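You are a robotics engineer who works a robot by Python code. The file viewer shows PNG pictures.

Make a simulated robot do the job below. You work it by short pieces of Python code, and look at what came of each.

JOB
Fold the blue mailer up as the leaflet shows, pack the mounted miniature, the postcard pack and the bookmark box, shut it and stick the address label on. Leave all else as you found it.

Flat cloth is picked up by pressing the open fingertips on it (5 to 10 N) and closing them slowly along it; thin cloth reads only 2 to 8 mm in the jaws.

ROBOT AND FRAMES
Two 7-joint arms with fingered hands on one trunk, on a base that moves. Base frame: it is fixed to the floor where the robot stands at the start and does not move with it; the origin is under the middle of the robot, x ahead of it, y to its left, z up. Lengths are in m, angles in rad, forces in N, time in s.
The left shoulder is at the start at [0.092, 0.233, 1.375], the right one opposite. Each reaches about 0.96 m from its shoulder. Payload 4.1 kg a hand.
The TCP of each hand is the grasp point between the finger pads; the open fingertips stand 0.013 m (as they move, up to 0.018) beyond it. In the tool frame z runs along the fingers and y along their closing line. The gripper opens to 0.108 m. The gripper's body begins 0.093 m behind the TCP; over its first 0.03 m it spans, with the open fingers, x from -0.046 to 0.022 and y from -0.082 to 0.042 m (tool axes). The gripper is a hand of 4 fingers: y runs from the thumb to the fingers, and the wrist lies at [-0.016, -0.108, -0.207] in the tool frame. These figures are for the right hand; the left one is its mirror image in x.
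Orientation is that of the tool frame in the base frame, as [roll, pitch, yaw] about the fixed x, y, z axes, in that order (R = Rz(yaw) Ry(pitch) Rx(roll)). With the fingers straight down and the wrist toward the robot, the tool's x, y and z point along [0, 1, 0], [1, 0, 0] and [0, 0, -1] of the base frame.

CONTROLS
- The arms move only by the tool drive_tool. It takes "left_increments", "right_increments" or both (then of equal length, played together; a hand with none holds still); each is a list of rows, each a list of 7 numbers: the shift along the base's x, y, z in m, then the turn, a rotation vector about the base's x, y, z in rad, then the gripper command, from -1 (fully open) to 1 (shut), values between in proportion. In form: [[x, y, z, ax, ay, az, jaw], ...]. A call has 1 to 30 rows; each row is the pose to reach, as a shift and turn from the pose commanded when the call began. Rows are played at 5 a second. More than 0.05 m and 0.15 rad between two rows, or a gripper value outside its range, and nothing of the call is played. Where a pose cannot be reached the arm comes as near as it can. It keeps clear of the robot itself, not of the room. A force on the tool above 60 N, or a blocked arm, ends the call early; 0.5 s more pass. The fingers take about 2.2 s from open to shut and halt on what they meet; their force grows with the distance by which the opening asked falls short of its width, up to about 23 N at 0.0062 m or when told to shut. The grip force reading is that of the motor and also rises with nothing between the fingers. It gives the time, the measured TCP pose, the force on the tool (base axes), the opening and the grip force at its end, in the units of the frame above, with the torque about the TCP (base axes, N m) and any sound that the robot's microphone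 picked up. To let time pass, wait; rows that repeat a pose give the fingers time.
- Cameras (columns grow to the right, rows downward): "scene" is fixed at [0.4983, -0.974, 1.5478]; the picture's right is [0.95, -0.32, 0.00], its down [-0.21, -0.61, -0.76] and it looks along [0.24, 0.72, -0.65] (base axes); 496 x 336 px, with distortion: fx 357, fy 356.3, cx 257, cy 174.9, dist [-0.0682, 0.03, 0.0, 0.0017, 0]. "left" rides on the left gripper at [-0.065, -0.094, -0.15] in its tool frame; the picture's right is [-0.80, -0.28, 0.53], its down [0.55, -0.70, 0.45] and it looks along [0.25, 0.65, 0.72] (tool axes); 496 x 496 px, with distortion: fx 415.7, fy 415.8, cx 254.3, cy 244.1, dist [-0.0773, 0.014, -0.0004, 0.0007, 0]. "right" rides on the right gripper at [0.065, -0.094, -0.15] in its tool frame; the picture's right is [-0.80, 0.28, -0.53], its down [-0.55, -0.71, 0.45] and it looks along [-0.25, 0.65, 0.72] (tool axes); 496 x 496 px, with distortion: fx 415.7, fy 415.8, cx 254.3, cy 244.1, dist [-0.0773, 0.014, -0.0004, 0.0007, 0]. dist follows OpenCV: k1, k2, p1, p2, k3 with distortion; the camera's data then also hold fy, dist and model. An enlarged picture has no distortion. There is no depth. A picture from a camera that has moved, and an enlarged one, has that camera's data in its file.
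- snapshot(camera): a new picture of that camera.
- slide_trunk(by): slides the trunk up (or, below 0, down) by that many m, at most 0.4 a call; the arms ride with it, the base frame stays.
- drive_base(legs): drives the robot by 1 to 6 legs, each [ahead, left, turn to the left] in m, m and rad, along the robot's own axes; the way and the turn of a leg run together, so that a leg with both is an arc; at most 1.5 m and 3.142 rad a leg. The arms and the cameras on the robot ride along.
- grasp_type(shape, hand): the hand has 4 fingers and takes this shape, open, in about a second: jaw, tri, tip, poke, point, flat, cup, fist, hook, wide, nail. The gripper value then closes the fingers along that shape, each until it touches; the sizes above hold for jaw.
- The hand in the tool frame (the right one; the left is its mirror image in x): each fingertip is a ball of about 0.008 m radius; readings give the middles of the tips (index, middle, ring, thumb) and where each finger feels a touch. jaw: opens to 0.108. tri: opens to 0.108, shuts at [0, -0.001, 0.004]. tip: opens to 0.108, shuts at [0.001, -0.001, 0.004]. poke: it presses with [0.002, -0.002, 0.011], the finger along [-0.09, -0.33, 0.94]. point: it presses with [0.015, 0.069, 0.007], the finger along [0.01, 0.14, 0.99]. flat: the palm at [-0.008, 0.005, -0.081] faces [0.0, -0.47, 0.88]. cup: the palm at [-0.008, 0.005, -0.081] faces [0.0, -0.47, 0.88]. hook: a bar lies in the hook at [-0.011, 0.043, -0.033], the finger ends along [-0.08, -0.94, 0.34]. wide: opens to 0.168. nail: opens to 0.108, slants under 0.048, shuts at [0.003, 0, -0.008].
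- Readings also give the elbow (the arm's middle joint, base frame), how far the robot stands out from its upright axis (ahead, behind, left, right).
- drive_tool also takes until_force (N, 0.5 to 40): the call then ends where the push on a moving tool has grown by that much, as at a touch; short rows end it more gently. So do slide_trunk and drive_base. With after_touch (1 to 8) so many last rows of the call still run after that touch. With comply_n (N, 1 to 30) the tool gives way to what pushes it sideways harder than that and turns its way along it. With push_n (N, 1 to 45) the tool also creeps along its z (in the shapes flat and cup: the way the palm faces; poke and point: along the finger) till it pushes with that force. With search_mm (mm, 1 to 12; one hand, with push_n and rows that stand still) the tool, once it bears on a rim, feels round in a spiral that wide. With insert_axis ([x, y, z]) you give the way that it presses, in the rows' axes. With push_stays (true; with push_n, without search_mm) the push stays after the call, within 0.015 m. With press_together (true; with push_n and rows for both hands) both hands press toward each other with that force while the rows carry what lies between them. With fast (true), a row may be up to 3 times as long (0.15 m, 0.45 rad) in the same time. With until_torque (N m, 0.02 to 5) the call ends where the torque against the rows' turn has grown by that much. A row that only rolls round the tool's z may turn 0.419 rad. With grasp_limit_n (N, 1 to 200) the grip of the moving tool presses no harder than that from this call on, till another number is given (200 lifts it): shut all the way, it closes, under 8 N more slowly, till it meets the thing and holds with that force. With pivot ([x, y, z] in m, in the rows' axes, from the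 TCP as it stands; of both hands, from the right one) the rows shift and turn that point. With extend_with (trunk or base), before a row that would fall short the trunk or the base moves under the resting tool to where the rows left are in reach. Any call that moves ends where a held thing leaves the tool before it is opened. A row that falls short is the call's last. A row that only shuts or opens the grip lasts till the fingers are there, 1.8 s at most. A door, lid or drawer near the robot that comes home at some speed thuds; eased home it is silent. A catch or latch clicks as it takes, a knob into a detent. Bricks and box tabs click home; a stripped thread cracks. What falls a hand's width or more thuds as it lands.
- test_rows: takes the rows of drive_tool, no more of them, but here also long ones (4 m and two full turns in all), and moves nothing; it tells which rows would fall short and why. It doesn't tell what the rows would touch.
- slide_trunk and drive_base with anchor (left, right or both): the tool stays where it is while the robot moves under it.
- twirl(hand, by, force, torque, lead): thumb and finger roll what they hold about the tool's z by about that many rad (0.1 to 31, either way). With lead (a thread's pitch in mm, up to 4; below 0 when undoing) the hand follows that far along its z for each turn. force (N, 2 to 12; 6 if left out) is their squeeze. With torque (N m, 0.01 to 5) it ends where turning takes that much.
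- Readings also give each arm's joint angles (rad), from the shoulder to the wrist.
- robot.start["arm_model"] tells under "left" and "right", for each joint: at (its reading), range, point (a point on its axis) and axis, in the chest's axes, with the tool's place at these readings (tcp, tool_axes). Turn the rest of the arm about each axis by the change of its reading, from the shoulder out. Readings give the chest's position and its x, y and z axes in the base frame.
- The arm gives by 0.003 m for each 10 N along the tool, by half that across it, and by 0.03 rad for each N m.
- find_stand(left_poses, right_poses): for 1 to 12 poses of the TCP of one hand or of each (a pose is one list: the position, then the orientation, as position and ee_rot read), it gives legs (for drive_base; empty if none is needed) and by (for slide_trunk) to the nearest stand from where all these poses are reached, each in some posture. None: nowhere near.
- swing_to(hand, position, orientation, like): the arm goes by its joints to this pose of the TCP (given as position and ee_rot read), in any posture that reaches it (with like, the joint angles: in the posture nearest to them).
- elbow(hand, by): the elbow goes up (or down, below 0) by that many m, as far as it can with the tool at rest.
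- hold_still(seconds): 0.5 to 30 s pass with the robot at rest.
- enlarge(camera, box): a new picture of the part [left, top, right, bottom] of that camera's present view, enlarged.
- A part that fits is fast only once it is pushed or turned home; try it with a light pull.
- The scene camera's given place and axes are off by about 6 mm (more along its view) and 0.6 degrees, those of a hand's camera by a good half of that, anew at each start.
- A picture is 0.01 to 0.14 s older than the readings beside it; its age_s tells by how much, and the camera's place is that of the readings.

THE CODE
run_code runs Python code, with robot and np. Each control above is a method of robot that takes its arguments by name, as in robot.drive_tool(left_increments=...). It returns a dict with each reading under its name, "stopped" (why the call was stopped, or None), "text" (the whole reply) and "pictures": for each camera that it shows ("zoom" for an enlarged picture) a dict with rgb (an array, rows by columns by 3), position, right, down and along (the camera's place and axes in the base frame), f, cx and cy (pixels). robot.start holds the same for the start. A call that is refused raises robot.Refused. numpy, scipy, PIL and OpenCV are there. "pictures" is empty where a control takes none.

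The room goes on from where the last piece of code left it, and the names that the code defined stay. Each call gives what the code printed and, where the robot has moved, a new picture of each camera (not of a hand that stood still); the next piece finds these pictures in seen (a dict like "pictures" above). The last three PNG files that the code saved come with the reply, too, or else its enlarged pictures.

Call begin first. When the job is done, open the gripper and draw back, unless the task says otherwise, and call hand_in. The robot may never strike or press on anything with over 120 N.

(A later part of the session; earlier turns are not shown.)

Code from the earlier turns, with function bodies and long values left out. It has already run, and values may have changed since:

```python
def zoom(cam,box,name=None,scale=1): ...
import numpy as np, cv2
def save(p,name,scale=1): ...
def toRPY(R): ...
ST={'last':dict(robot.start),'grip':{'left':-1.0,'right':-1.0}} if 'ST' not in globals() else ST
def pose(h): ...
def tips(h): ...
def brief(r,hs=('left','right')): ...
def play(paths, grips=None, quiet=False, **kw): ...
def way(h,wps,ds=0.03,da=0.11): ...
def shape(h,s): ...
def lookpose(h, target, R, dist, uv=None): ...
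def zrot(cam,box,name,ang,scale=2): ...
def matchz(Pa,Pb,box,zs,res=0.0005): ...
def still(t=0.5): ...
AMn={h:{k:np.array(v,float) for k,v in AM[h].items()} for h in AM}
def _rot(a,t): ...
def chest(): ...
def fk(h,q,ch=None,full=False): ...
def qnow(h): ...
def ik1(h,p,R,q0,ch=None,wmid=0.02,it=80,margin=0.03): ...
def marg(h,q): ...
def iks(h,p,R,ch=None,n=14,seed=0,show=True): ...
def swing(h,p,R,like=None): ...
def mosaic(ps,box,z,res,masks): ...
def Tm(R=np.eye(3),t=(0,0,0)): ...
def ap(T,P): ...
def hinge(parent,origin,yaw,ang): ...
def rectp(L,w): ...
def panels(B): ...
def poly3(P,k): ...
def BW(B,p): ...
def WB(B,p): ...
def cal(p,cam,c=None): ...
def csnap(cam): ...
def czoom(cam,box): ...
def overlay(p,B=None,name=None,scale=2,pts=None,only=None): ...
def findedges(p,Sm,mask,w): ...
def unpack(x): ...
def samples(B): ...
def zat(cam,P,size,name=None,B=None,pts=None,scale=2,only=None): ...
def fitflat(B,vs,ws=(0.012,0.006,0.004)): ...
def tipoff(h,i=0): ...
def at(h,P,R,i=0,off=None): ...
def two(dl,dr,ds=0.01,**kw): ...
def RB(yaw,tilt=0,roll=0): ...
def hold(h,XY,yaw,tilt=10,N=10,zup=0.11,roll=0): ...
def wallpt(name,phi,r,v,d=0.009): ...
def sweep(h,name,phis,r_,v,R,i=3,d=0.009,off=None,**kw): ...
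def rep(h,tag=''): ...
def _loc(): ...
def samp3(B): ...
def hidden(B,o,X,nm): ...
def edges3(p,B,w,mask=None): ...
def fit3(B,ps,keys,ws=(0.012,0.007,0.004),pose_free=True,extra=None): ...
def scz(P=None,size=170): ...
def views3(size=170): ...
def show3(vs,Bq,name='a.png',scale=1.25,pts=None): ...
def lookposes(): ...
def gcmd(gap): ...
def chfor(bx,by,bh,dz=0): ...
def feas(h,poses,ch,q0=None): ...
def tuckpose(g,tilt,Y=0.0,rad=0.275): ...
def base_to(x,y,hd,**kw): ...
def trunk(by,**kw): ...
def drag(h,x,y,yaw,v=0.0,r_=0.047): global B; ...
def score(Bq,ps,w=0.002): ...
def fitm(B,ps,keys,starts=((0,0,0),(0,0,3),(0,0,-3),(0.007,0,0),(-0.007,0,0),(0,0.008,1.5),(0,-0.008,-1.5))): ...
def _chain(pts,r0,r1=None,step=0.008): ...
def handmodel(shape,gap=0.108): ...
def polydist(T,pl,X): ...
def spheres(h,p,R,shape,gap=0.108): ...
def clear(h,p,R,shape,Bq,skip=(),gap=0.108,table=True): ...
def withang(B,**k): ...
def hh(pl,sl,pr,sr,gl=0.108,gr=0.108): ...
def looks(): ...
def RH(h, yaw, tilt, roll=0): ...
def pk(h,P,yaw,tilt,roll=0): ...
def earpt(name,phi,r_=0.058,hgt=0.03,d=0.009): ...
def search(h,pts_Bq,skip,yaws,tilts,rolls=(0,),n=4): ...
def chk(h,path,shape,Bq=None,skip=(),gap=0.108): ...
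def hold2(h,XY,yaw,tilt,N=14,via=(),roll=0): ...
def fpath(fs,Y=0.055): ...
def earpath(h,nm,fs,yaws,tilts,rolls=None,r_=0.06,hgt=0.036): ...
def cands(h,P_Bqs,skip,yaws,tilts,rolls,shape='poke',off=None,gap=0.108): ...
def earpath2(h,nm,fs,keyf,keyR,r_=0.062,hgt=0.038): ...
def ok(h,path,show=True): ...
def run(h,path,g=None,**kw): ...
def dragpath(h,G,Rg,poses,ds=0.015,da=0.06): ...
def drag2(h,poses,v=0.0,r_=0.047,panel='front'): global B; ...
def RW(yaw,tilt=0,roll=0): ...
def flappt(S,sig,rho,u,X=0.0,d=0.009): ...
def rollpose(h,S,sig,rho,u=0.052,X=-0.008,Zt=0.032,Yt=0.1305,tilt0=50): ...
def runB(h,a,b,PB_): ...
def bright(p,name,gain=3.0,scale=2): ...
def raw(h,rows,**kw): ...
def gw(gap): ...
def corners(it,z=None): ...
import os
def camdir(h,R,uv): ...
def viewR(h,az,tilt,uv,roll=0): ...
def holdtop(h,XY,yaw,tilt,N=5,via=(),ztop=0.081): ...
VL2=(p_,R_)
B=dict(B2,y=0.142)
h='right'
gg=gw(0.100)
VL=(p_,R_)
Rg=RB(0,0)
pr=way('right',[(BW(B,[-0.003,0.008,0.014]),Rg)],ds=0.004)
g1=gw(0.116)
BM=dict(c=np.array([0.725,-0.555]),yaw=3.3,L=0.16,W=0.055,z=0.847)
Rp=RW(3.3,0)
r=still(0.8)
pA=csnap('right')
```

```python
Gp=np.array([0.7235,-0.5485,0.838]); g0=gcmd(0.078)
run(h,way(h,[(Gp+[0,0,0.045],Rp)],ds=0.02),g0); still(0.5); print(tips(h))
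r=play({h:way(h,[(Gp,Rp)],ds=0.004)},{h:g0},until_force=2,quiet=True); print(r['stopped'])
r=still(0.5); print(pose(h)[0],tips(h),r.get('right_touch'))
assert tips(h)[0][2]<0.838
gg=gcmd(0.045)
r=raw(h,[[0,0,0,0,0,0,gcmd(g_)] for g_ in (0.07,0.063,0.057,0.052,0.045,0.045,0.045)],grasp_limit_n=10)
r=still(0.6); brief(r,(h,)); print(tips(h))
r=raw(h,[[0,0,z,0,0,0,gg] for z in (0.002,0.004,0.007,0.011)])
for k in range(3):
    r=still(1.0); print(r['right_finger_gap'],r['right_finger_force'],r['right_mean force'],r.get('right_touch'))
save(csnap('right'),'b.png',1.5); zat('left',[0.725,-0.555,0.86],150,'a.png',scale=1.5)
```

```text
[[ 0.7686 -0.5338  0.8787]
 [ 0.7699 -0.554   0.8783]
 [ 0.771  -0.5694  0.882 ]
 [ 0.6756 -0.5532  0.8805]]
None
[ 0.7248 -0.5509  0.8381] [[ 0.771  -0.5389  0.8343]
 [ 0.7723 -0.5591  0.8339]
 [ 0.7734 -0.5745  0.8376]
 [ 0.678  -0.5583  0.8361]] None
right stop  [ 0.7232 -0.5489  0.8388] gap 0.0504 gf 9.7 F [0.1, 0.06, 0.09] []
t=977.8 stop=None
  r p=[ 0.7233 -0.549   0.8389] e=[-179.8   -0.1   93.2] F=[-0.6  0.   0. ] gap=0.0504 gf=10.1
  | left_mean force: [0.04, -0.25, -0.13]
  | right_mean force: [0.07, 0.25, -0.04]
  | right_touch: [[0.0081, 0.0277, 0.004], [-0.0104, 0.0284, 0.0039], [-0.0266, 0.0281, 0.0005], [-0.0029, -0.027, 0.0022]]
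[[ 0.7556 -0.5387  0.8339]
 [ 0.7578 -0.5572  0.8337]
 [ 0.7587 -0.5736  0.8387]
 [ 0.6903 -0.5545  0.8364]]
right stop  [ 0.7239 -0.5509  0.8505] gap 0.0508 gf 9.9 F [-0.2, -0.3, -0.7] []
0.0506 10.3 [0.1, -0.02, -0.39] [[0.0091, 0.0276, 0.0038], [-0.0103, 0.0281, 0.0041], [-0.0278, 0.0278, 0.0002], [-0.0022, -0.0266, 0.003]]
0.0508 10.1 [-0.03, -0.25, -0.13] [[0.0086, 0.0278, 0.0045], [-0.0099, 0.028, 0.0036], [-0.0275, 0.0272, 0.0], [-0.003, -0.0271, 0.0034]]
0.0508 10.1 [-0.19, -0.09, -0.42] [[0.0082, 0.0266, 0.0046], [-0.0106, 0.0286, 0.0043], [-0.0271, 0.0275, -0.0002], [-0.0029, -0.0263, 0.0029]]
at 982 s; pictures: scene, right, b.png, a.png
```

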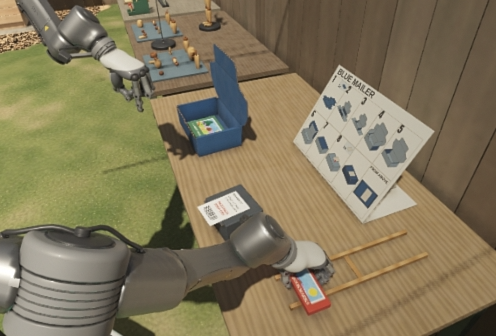

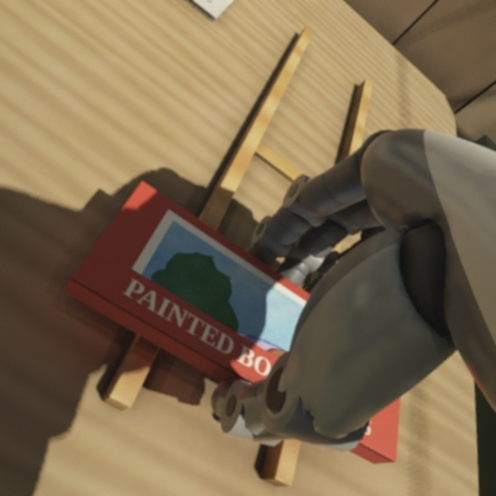

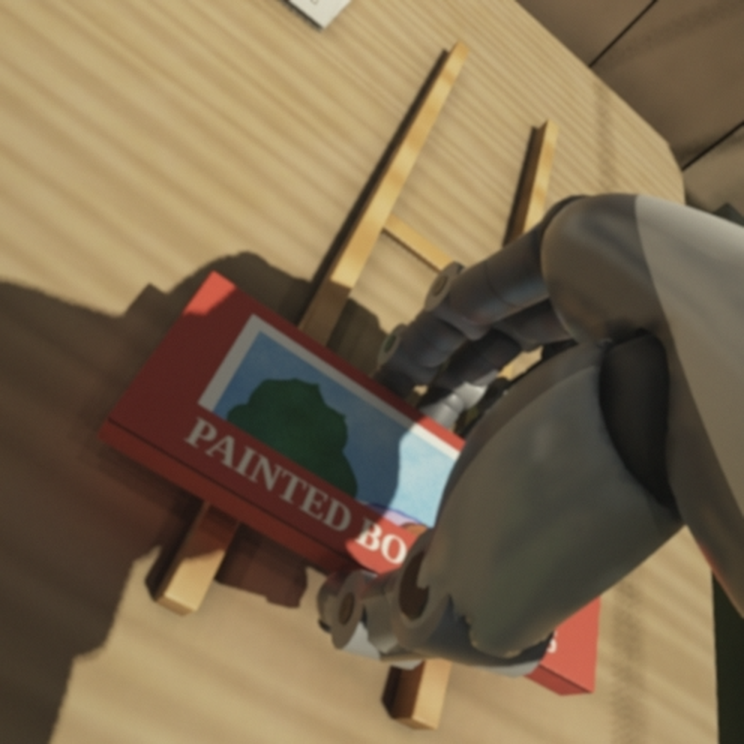

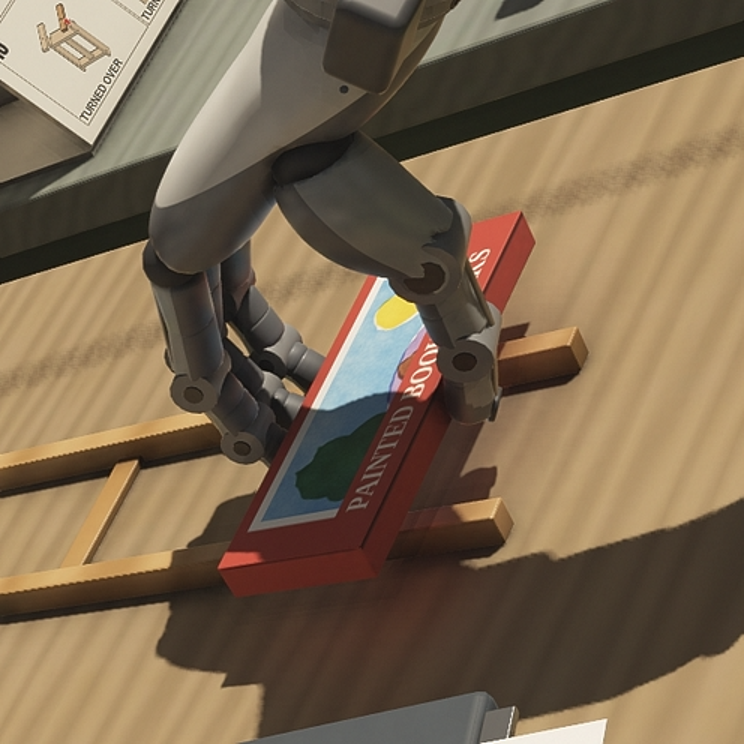

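```python
pDL=zat('left',[0.63,-0.29,0.89],170); 
r=run('right',way('right',[([0.722,-0.549,0.90],Rp),([0.68,-0.52,0.955],RW(5,0)),([0.57,-0.46,0.96],RW(6.6,0))],ds=0.018),gg)
r=still(0.5); assert r['right_finger_force']>6
r=base_to(-0.03,0.19,0)
r=still(0.6); brief(r)
assert r['right_finger_force']>6
pl=way('left',[([0.60,0.40,1.12],RW(-55,10)),VL]); print(chk('left',pl,'poke')); run('left',pl)
run('right',way('right',[(BW(B,[-0.015,0.008,0.12]),Rg),(BW(B,[-0.004,0.008,0.06]),Rg)],ds=0.015),gg,until_force=2)
r=still(0.6); brief(r,('right',)); print(WB(B,tips('right')))
zat('left',BW(B,[0,0,0.04]),260,'a.png',scale=1.8); save(csnap('right'),'b.png',1.5); zat('scene',BW(B,[0,0,0.08]),130,'c.png',B=B,scale=2)
```

```text
base [-0.0245, 0.185, -0.013] None
t=990.7 stop=None
  l p=[0.4941 0.4185 1.1001] e=[169.9   0.   48.5] F=[0.4 0.5 0.2] gap=0.0000 gf=0.0
  r p=[0.6116 0.0611 0.9613] e=[179.9   0.   96.5] F=[-0.5 -0.8 -0.5] gap=0.0504 gf=9.7
  | left_mean force: [-0.18, 0.05, 0.15]
  | right_mean force: [0.26, -0.32, -0.5]
  | right_touch: [[0.0091, 0.027, 0.004], [-0.0101, 0.0268, 0.0043], [-0.0266, 0.0283, 0.0001], [-0.0031, -0.0271, 0.0028]]
(0.0374, 'itip', 'wingL')
t=1000.5 stop=None
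  r p=[0.6544 0.1491 0.881 ] e=[179.9   0.   96.5] F=[ 0.6  0.2 -0.6] gap=0.0511 gf=9.3
  | left_mean force: [0.1, 0.03, 0.14]
  | right_mean force: [0.16, -0.04, -0.36]
  | right_touch: [[0.0091, 0.0274, 0.0037], [-0.0093, 0.0275, 0.0038], [-0.0271, 0.0281, -0.0002], [-0.0029, -0.0268, 0.0027]]
[[ 0.0296  0.0165  0.0559]
 [ 0.0306 -0.0023  0.0561]
 [ 0.0306 -0.0196  0.0601]
 [-0.0365  0.0054  0.0577]]
at 1001 s; pictures: scene, right, left, a.png, b.png, c.png
```

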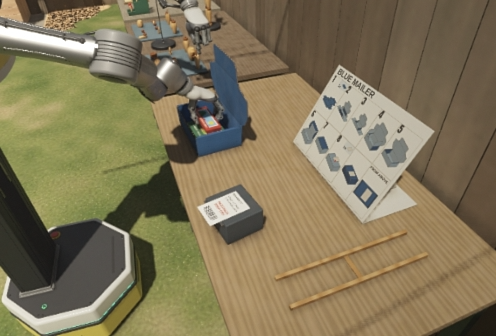

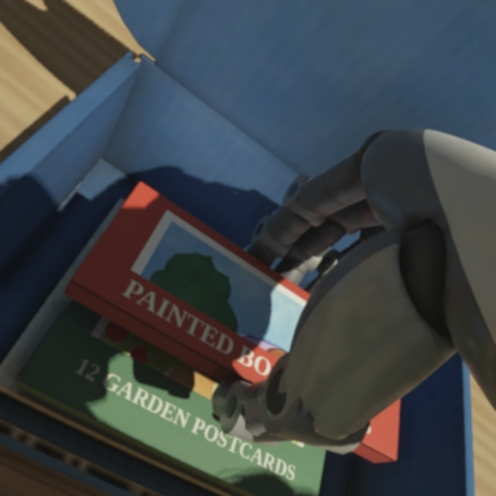

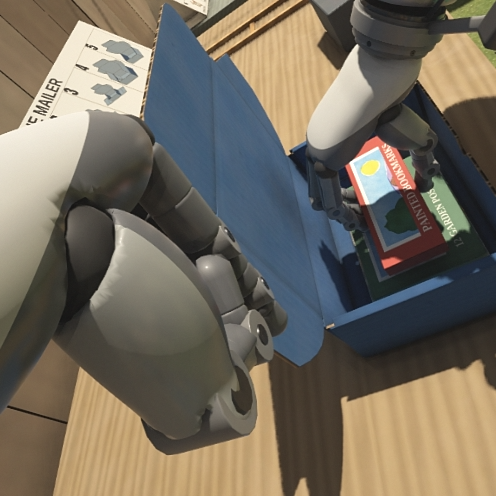

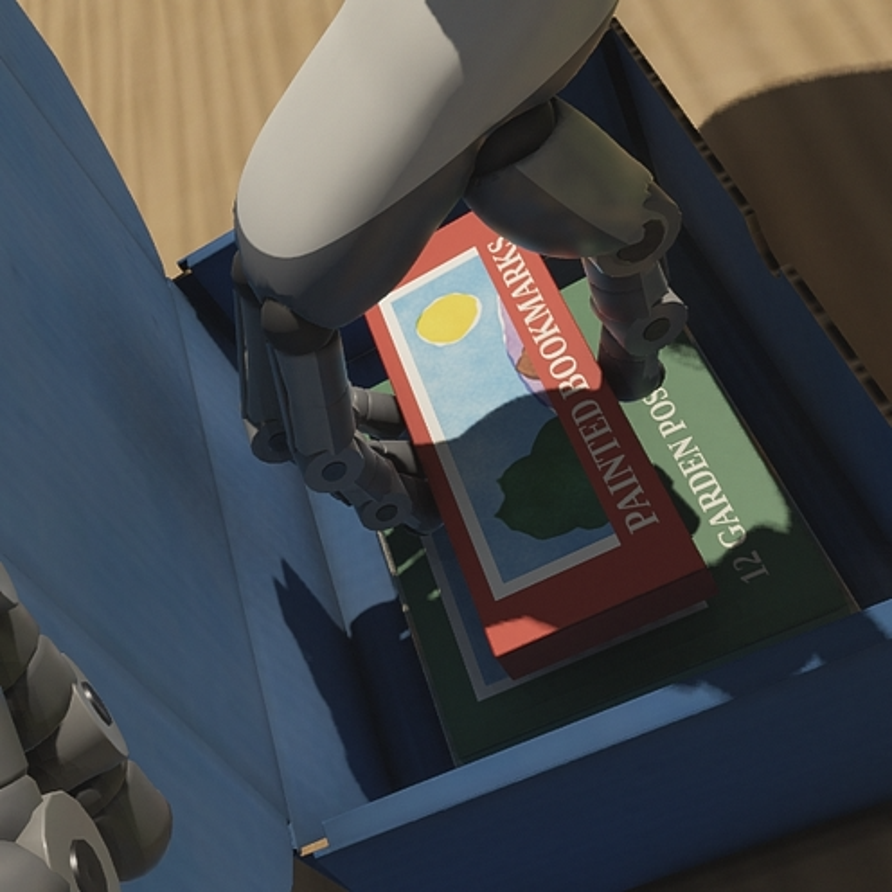

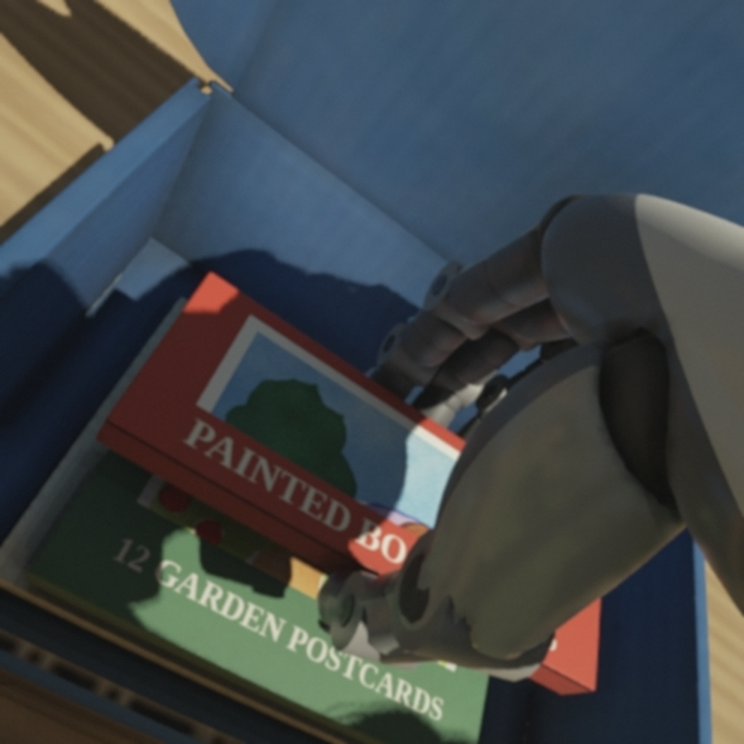

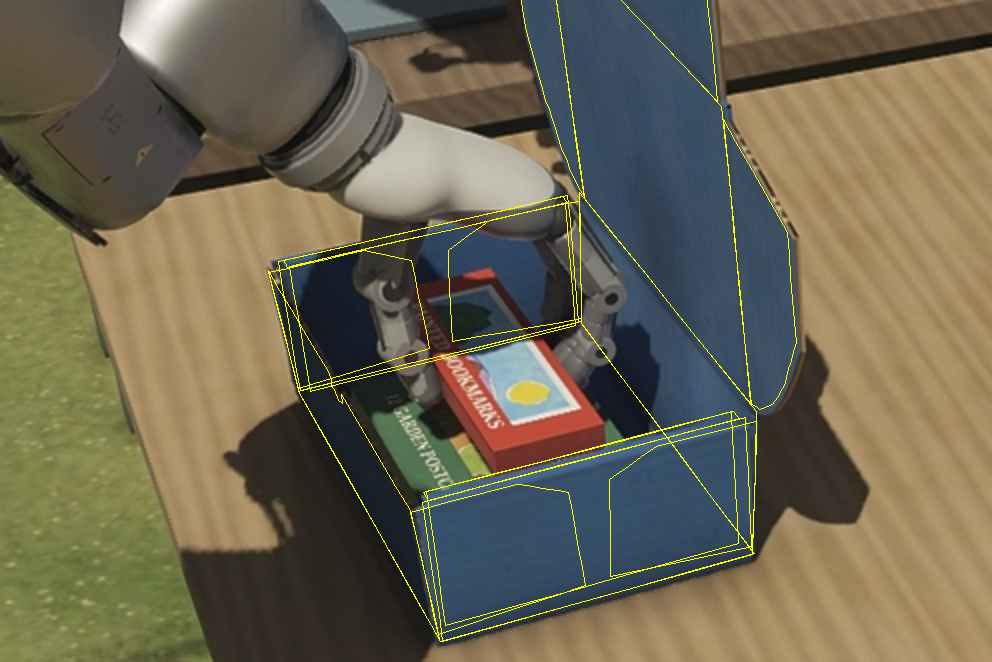

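```python
r=play({'right':way('right',[(BW(B,[-0.002,0.008,0.028]),Rg)],ds=0.003)},{'right':gg},quiet=True,until_force=2); print(r['stopped'])
r=still(0.5); print(WB(B,tips('right')),r['right_mean force'])
g1=gcmd(0.07)
r=raw(h,[[0,0,0,0,0,0,gcmd(0.056)],[0,0,0,0,0,0,gcmd(0.06)],[0,0,0.001,0,0,0,gcmd(0.065)],[0,0,0.001,0,0,0,g1],[0,0,0.001,0,0,0,g1]]); r=still(0.6); print(r['right_finger_gap'],r['right_mean force'],r.get('right_touch'))
run('right',way('right',[(BW(B,[-0.002,0.008,0.06]),Rg),(BW(B,[-0.005,0.008,0.11]),Rg),(BW(B,[-0.08,-0.17,0.22]),RB(10,5))],ds=0.02),g1)
run('left',way('left',[VL2]))
still(0.8)
vs=views3(150); B2=fitm(B,vs,['front','back','lid','tuck']); show3(vs,B2,'a.png'); zat('left',BW(B,[0,0,0.04]),230,'b.png',scale=1.8)
```

```text
stopped in row 10 (right hand): the force on the tool changed by as much as was asked; the commanded pose now lies on the row's line, as far along as the tool got
[[ 0.0305  0.0172  0.0298]
 [ 0.0316 -0.0019  0.0301]
 [ 0.0315 -0.0189  0.034 ]
 [-0.0354  0.0053  0.0306]] [-0.52, 0.21, 0.36]
right stop  [0.6554 0.1481 0.8568] gap 0.0691 gf 0.1 F [0.56, -0.12, 0.02] []
0.0691 [0.13, 0.16, 0.05] None
fit x=0.6582(0.0002) y=0.1398(0.0002) yaw=6.6(0.1) front=86.5(0.2) back=85.4(0.4) lid=7.1(0.7) tuck=0.0(1.2) n [46, 46, 99] med 0.5mm
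score 72 84 pose 0.6582 0.1398 6.6
at 1013 s; pictures: scene, right, left, a.png, b.png
```

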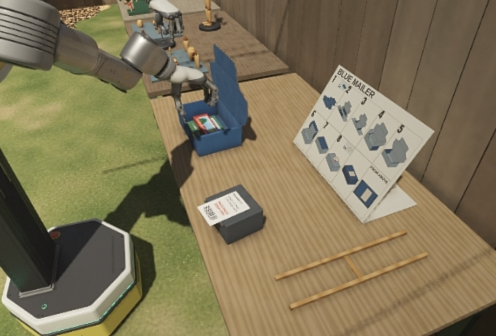

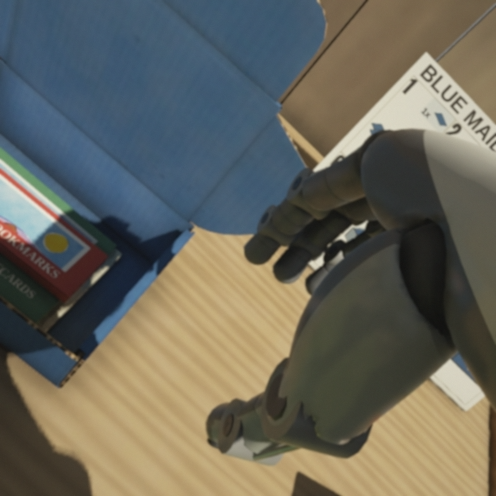

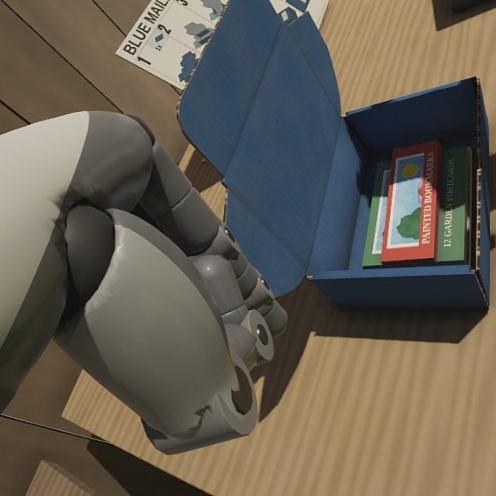

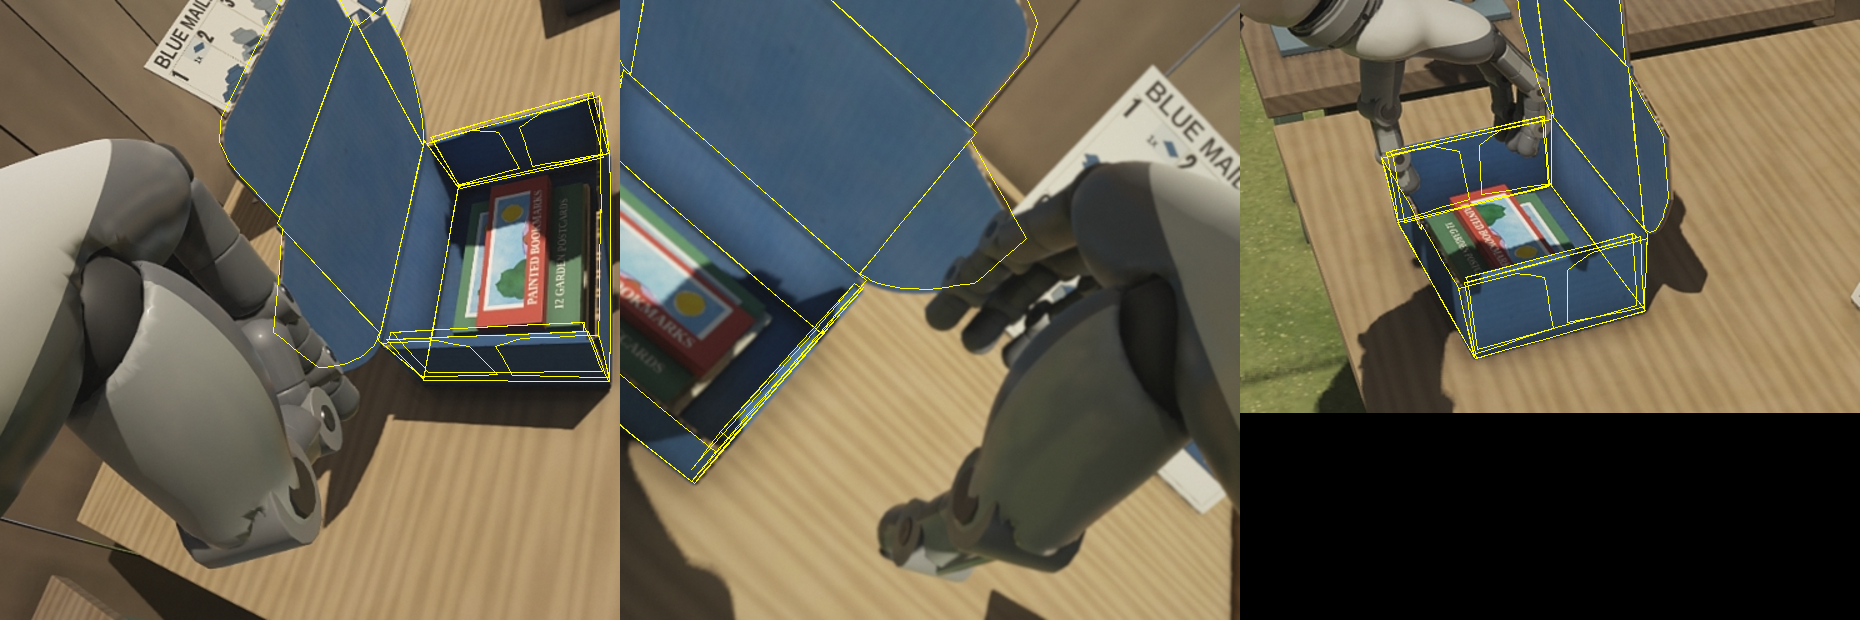

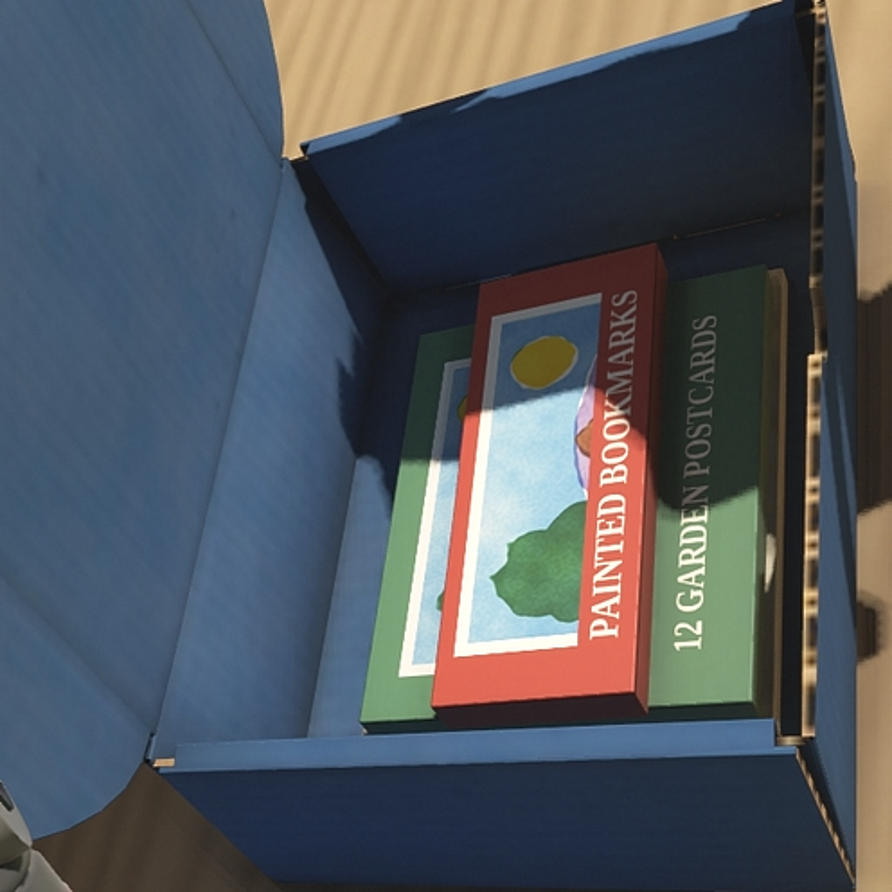

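```python
B=dict(B2,y=0.141); BOX2=dict(B)
print(os.listdir('/workdir/pics')[:10],len(os.listdir('/workdir/pics')))
z=zoom('scene',[290,105,390,215],'a.png',scale=2)
R_,yw,el=viewR('right',-10,25,(110,230)); p_=lookpose('right',[0.98,-0.12,0.89],R_,0.42,(110,230)); print(p_,yw,el)
```

```text
[] 0
[ 0.7589 -0.1547  1.0165] -12.953644194587294 -32.026705695507275
at 1013 s; pictures: a.png
```

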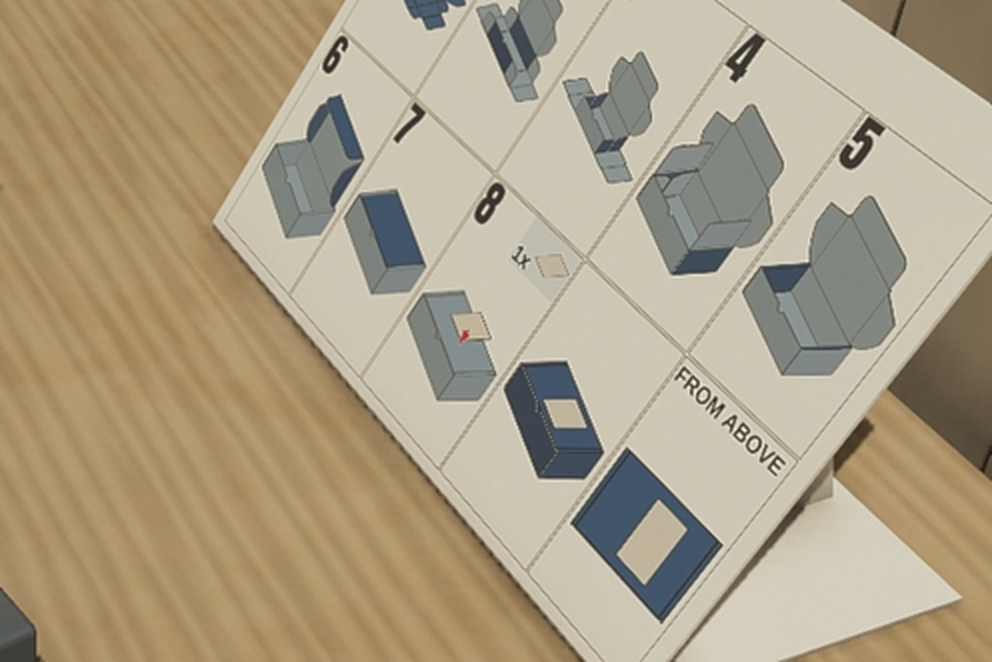

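```python
print(AMn['right']['range'].T, AMn['left']['range'].T, chest()[0], ST['last']['robot x, y, heading'])
def wingpose(h,phi,u=0.031,v=0.110,lead=0.0,Bq=None):
    Bq=Bq or B; n='L' if h=='left' else 'R'; s=1 if h=='left' else -1
    T=panels(withang(Bq,**{'wing'+n:phi}))['wing'+n][0]; P=ap(T,[u,-s*v,0])
    T2=panels(withang(Bq,**{'wing'+n:phi+lead}))['wing'+n][0]
    y=-T2[:3,2]; z=s*T2[:3,1]; R=np.array([np.cross(y,z),y,z]).T
    return at(h,P,R,off=[0.001*(-s),0,0.0035])
for h in ('right','left'):
    n='L' if h=='left' else 'R'
    ps=[wingpose(h,a) for a in (0,20,40,60,80,100)]
    print(h,[np.round(WB(B,p),3).tolist() for p,R in ps][::5],np.degrees(toRPY(ps[0][1])),np.degrees(toRPY(ps[-1][1])))
    print([clear(h,p,R,'jaw',withang(B,**{'wing'+n:a}),skip=[('*','x'),('itip','wing'+n),('ttip','wing'+n),('oth','wing'+n),('idx','wing'+n),('th','wing'+n)],gap=0.002) for (p,R),a in zip(ps,(0,20,40,60,80,100))])
    for bx,by,hd in ((-0.025,0.185,0),(-0.05,0.08,7),(-0.05,0.3,0),(-0.05,0.3,-15),(-0.05,-0.05,7),(-0.05,-0.05,25)):
        print('  ',bx,by,hd,feas(h,ps,chfor(bx,by,hd,0.05),qnow(h)))
```

```text
[[-1.1519 -0.4014 -2.5656  0.0349 -2.8623 -2.0071 -3.002 ]
 [ 2.9671  2.5656  2.5656  2.5133  2.8623  2.0071  3.002 ]] [[-1.1519 -0.4014 -2.5656  0.0349 -2.8623 -2.0071 -3.002 ]
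 [ 2.9671  2.5656  2.5656  2.5133  2.8623  2.0071  3.002 ]] [-0.0203  0.1853  1.3302] [-0.0245, 0.1849, -0.013]
right [[0.08, -0.143, 0.193], [0.049, -0.105, 0.192]] [177.4916   0.      96.6037] [-179.5642   -2.4703   -3.4057]
[(0.0157, 'itip', 'lid'), (0.0157, 'itip', 'lid'), (0.0157, 'itip', 'lid'), (0.0146, 'body', 'tuck'), (0.0114, 'body', 'tuck'), (0.0049, 'body', 'tuck')]
   -0.025 0.185 0 ['1.04/j4', '0.83/j6', '0.59/j6', '0.45/j6', '0.41/j6', '0.33/j7']
   -0.05 0.08 7 ['1.07/j6', '0.76/j6', '0.55/j6', '0.44/j6', '0.40/j6', '0.34/j6']
   -0.05 0.3 0 ['1.15/j3', '1.01/j6', '0.74/j6', '0.54/j6', '0.44/j6', '0.40/j6']
   -0.05 0.3 -15 ['0.85/j2', '0.82/j2', '0.75/j2', '0.65/j6', '0.51/j2', '--']
   -0.05 -0.05 7 ['0.84/j2', '0.73/j6', '0.54/j6', '0.45/j6', '--', '--']
   -0.05 -0.05 25 ['0.92/j6', '0.63/j6', '0.47/j6', '0.41/j6', '0.29/j7', '0.18/j7']
left [[0.08, 0.143, 0.193], [0.049, 0.105, 0.192]] [177.4916  -0.      96.6037] [-179.5642    2.4703 -163.3869]
[(0.0157, 'itip', 'lid'), (0.0157, 'itip', 'lid'), (0.0157, 'itip', 'lid'), (0.0146, 'body', 'tuck'), (0.0114, 'body', 'tuck'), (0.0049, 'body', 'tuck')]
   -0.025 0.185 0 ['0.82/j6', '0.57/j6', '0.44/j6', '0.41/j6', '0.28/j7', '0.20/j7']
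   -0.05 0.08 7 ['1.00/j6', '0.72/j6', '0.52/j6', '0.43/j6', '0.39/j6', '--']
   -0.05 0.3 0 ['0.76/j2', '0.59/j6', '0.47/j6', '0.39/j2', '--', '--']
   -0.05 0.3 -15 ['0.72/j6', '0.51/j6', '0.42/j6', '0.36/j7', '0.21/j7', '0.18/j7']
   -0.05 -0.05 7 ['1.15/j4', '0.86/j6', '0.62/j6', '0.47/j6', '0.41/j6', '0.36/j6']
   -0.05 -0.05 25 ['0.66/j2', '0.62/j2', '0.54/j2', '0.39/j2', '--', '--']
at 1013 s; pictures: none, as the robot has not moved
```

```python
holdtop('left',(-0.035,0.1195),60,20,N=6,via=[(-0.035,0.18,0.17)])
h='right'; p0,R0w=wingpose(h,0); g0=gcmd(0.035)
path=way(h,[(p0+[-0.06,-0.02,0.09],R0w),(p0+[0,0,0.065],R0w)],ds=0.02); print(chk(h,path,'jaw',gap=0.07))
run(h,path,g0); r=still(0.8); brief(r); print(WB(B,tips(h)))
vs=views3(150); show3(vs,B,'a.png')
```

```text
approach clearance (0.0139, 'itip', 'sideL')
touch
hold left [-0.0332  0.1173  0.0844] [-1.33, 0.96, 5.69]
(0.0286, 'itip', 'tuck')
t=1024.5 stop=None
  l p=[0.6099 0.2575 0.9076] e=[160.    0.   36.7] F=[ 0.8 -1.7  5.6] gap=0.0000 gf=0.0
  r p=[0.7538 0.0085 1.0784] e=[177.7  -0.2  96.4] F=[-0.4 -0.1 -0.2] gap=0.0358 gf=0.1
  | left_mean force: [1.36, -1.15, 5.91]
  | left_touch: [[0.0008, 0.0022, 0.0104], -, -, -]
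  | right_mean force: [-0.24, -0.11, 0.01]
[[ 0.1046 -0.1336  0.2542]
 [ 0.1052 -0.1513  0.2544]
 [ 0.1061 -0.171   0.2586]
 [ 0.0548 -0.1446  0.2531]]
at 1024 s; pictures: scene, right, left, a.png
```

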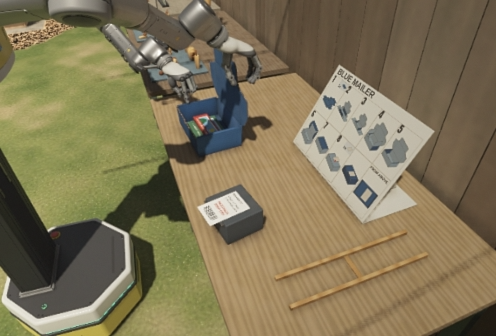

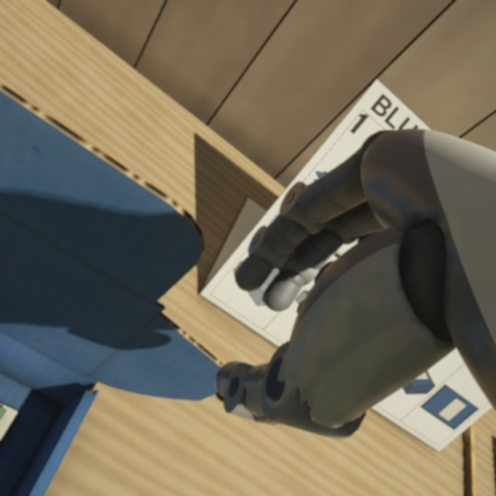

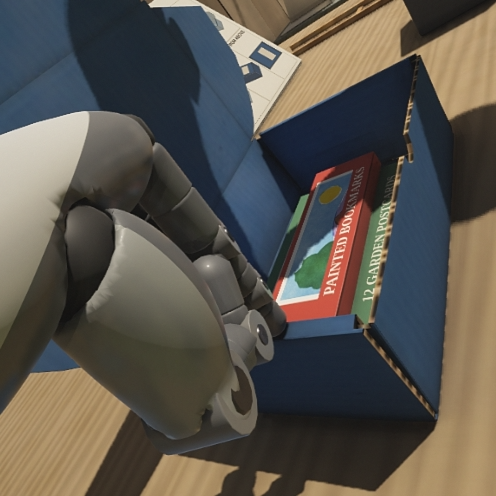

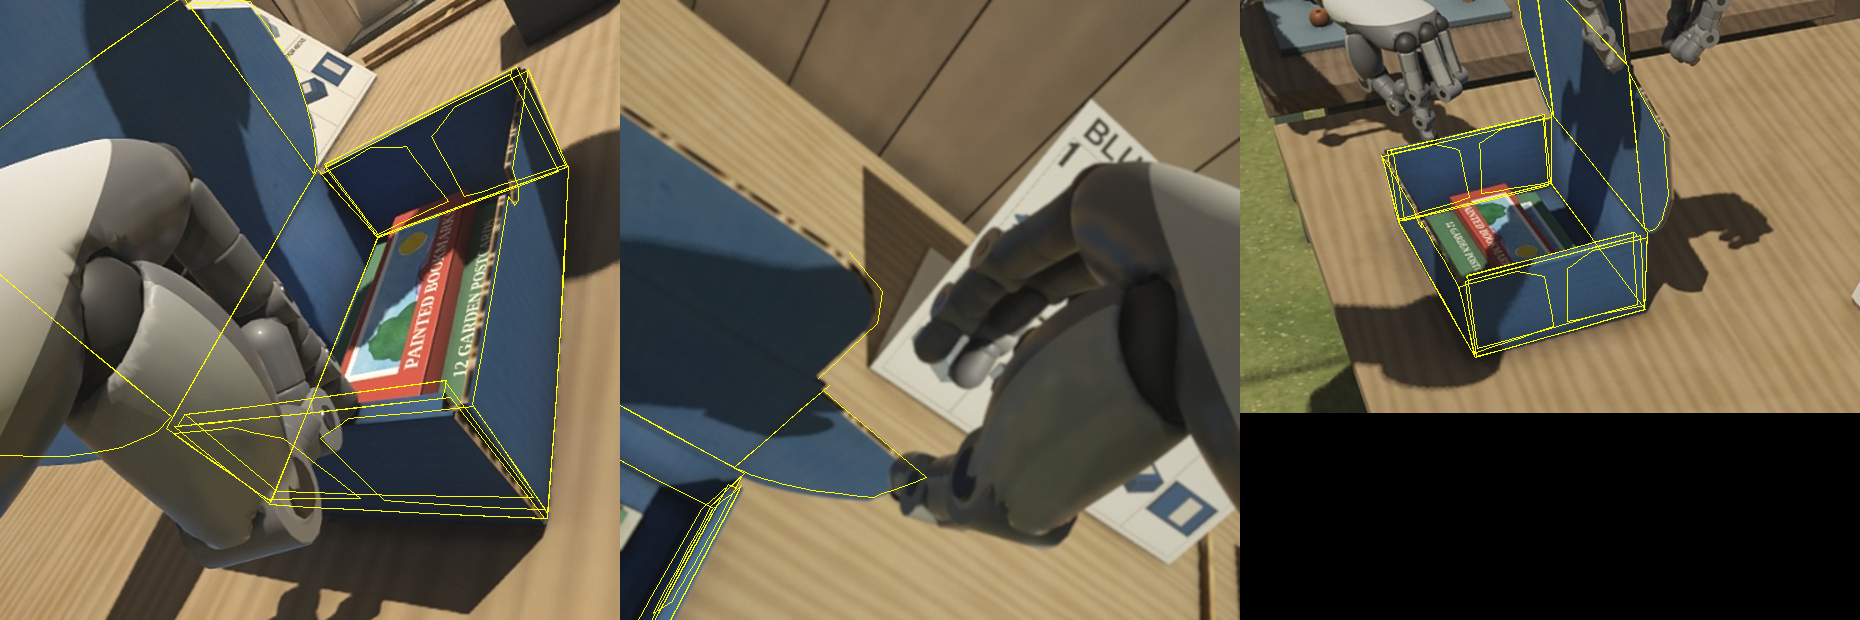

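```python
r=run(h,way(h,[(p0,R0w)],ds=0.01),g0,until_force=2); print(r['stopped'])
r=raw(h,[[0,0,0,0,0,0,gcmd(0.015)],[0,0,0,0,0,0,1.0],[0,0,0,0,0,0,1.0]],grasp_limit_n=20)
r=still(0.5); brief(r); print(WB(B,tips(h)))
full=[wingpose(h,a) for a in np.arange(4,101,4)]; print(ok(h,full))
r=play({h:full[:11]},{h:1.0},quiet=True); r=still(0.5); brief(r); print(qnow(h),r['right_torque'])
vs=views3(150); show3(vs,withang(B,wingR=44),'a.png')
```

```text
None
right stop  [0.7553 0.0081 1.0128] gap 0.0 gf 19.9 F [-0.06, -0.02, 0.04] []
t=1030.6 stop=None
  l p=[0.6094 0.2581 0.9073] e=[160.2   0.1  36.7] F=[-2.9  1.6  3.8] gap=0.0000 gf=0.1
  r p=[0.7556 0.0077 1.0129] e=[177.3   0.1  96.5] F=[-0.6  0.2 -1. ] gap=0.0000 gf=20.2
  | left_mean force: [-1.69, 1.13, 4.68]
  | left_touch: [[-0.0025, 0.0014, 0.0095], -, -, -]
  | right_mean force: [0.36, 0.35, -0.03]
  | right_touch: [[0.0093, 0.0, 0.0036], [-0.0102, -0.0005, 0.0039], [-0.0272, -0.0019, 0.001], [0.0015, -0.0027, 0.003]]
[[ 0.0859 -0.1337  0.1878]
 [ 0.0863 -0.1538  0.1882]
 [ 0.0842 -0.172   0.1913]
 [ 0.0727 -0.1431  0.1884]]
True
t=1033.8 stop=None
  l p=[0.6096 0.2582 0.9073] e=[160.2   0.1  36.7] F=[-1.1  2.4  3.8] gap=0.0000 gf=0.1
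  r p=[0.7318 0.0164 1.0145] e=[178.   -1.5  53.2] F=[ 0.3 -2.2  0.2] gap=0.0000 gf=20.3
  | left_mean force: [-1.34, 1.31, 4.84]
  | left_touch: [[-0.0017, 0.0019, 0.0094], -, -, -]
  | right_mean force: [0.08, -2.68, 0.49]
  | right_touch: [[0.0106, -0.001, 0.0039], [-0.0102, -0.0013, 0.0041], [-0.0269, -0.0009, 0.0004], [0.0013, -0.0033, 0.0025]]
[ 1.466  0.703 -1.759  1.604  0.883 -1.306  2.094] [0.02, -0.04, 0.03]
at 1034 s; pictures: scene, right, a.png
```

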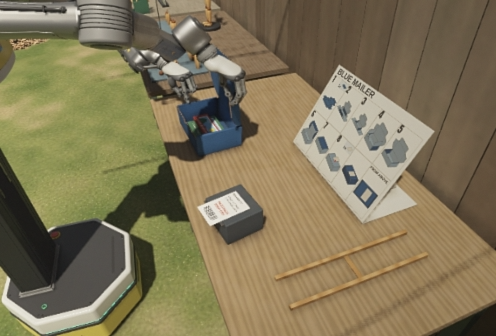

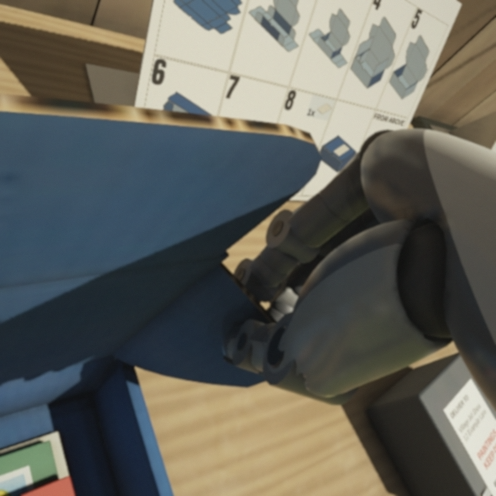

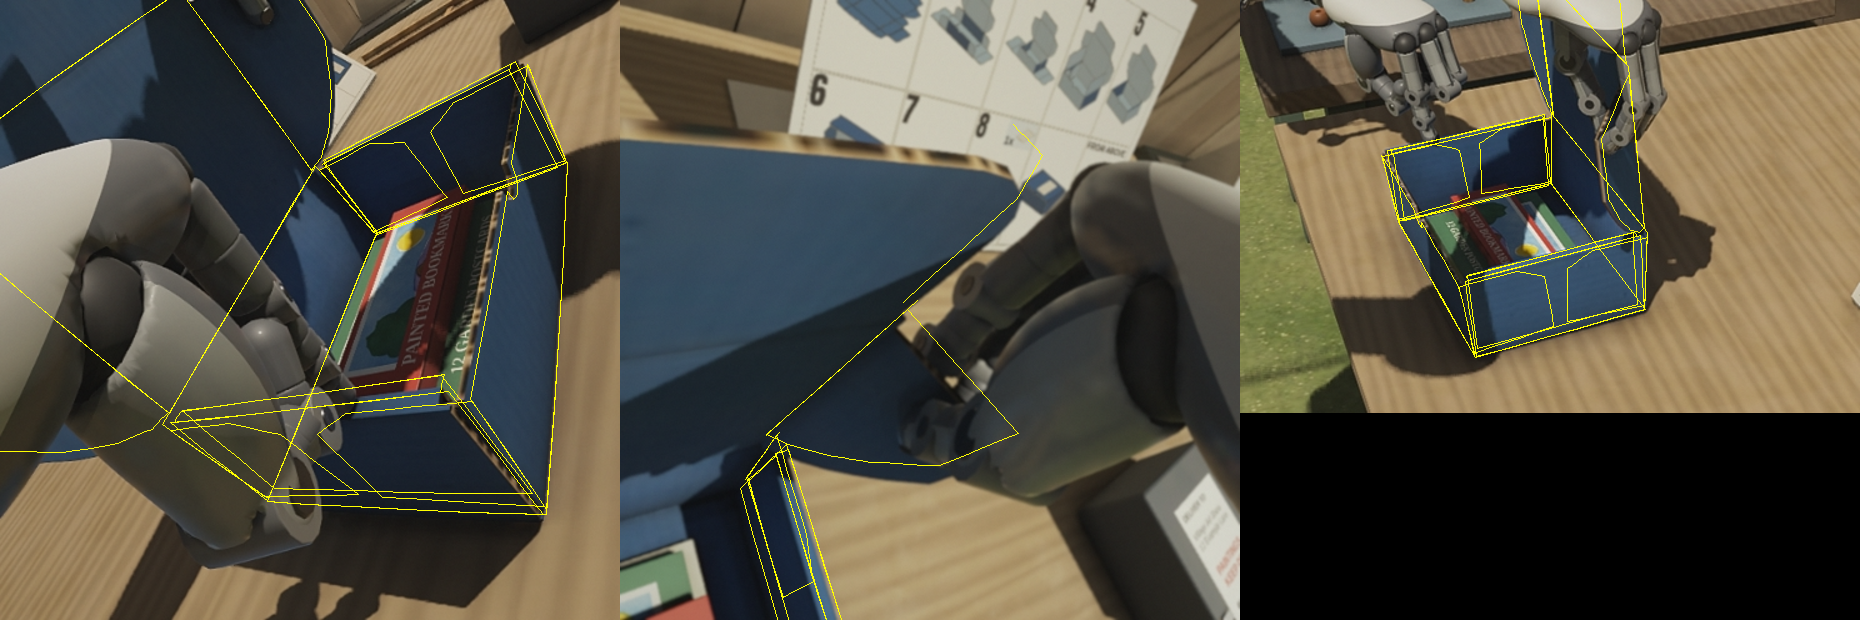

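```python
r=play({h:full[11:]},{h:1.0},quiet=True); r=still(2.5); brief(r); print(qnow(h),r['right_torque'])
vs=views3(150); show3(vs,withang(B,wingR=100),'a.png')
```

```text
t=1039.7 stop=None
  l p=[0.6108 0.2582 0.9063] e=[160.1   0.   36.8] F=[-0.1 -0.1  5.9] gap=0.0000 gf=0.0
  r p=[0.7195 0.0405 1.0124] e=[-179.3   -2.5   -3.6] F=[ 0.2  0.3 -1.2] gap=0.0000 gf=20.0
  | left_mean force: [0.22, 0.57, 5.47]
  | left_touch: [[-0.0013, 0.0037, 0.0105], -, -, -]
  | right_mean force: [-0.34, 0.58, 0.1]
  | right_touch: [[0.003, -0.0004, 0.0042], [-0.0091, -0.0002, 0.0041], [-0.0271, 0.0002, 0.0001], [0.0012, -0.004, 0.0029]]
[ 1.459  0.387 -1.609  1.133  1.314 -1.766  2.679] [0.0, -0.05, 0.09]
at 1040 s; pictures: scene, right, a.png
```

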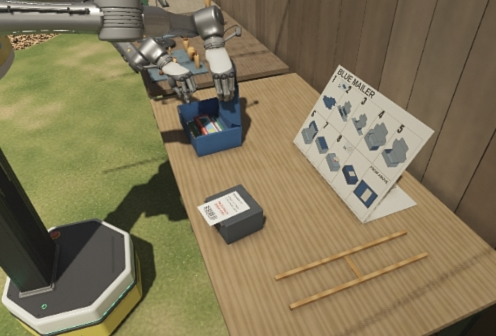

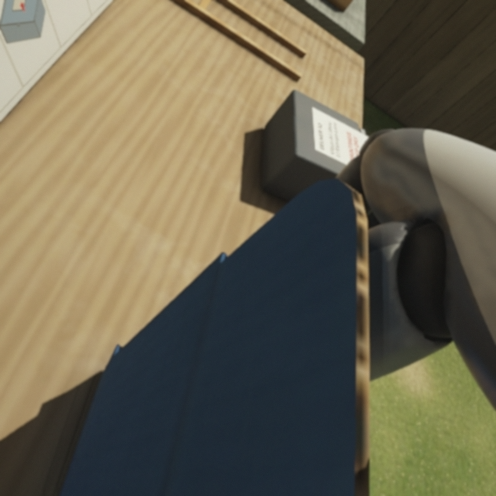

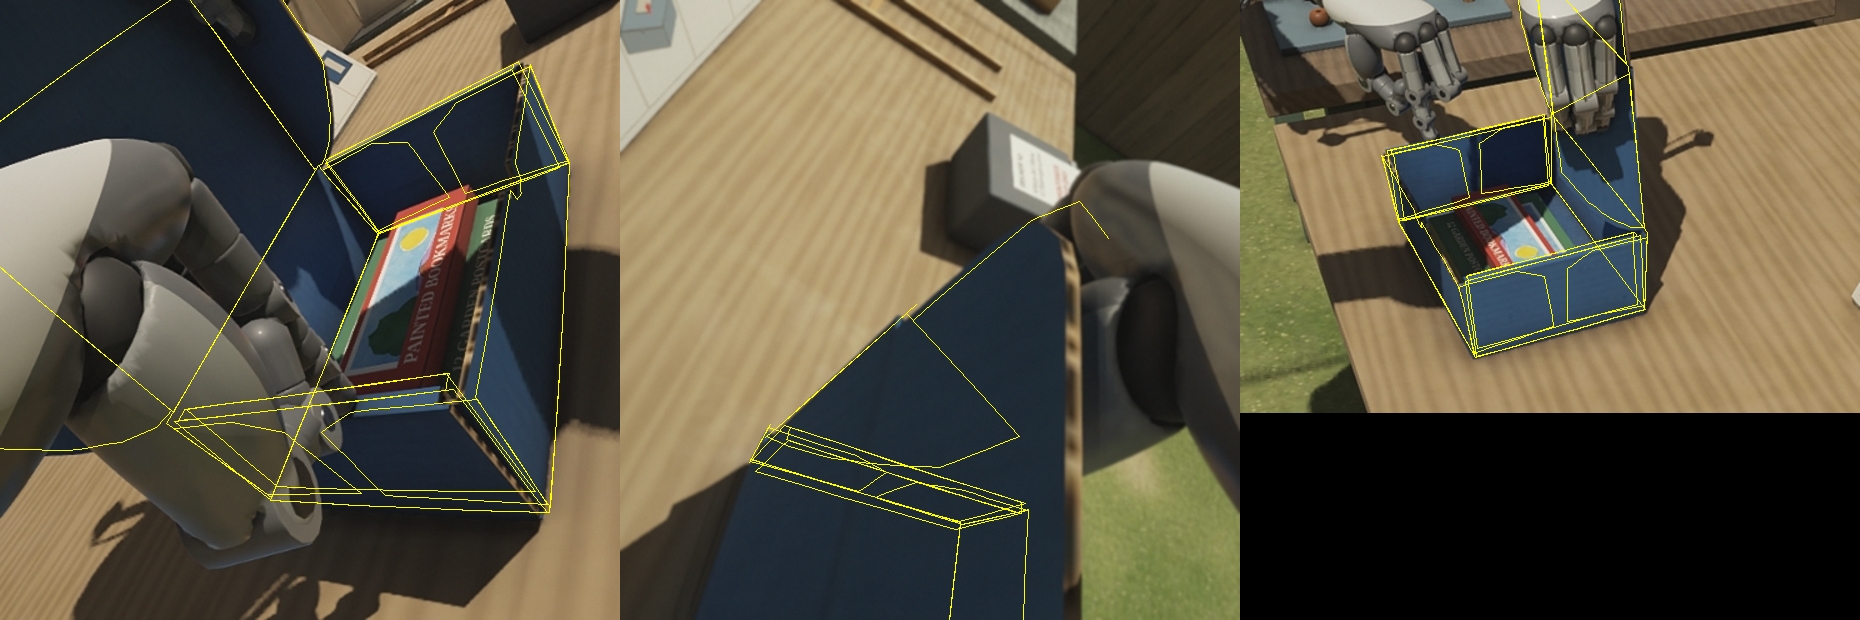

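```python
r=play({h:[wingpose(h,a) for a in (94,88,82,76,70)]},{h:1.0},quiet=True); r=still(0.5); print(r['right_torque'],r['right_mean force'])
r=raw(h,[[0,0,0,0,0,0,gcmd(0.02)]]*2)
p1,R1=wingpose(h,70)
run(h,way(h,[(p1+[0,0,0.05],R1),(p1+[-0.02,-0.03,0.07],R1),(BW(B,[-0.04,-0.22,0.24]),RB(10,5))],ds=0.02),gcmd(0.02))
run('left',way('left',[(pose('left')[0]+[0,0,0.03],None),pk('left',BW(B,[-0.05,0.17,0.17]),60,20),VL2],ds=0.02))
still(0.8)
vs=views3(150); B2=fitm(withang(B,wingR=66),vs,['front','back','lid','wingR']); show3(vs,B2,'a.png')
```

```text
[-0.03, 0.02, 0.01] [0.07, -0.6, 0.05]
right stop  [0.7208 0.0248 1.0136] gap 0.0215 gf 0.1 F [0.01, -0.21, 0.01] []
fit x=0.6572(0.0002) y=0.1394(0.0003) yaw=5.3(0.1) front=86.5(0.2) back=84.5(0.5) lid=7.4(0.8) wingR=56.2(2.2) n [54, 21, 100] med 0.4mm
score 58 70 pose 0.6572 0.1394 5.3
at 1053 s; pictures: scene, right, left, a.png
```

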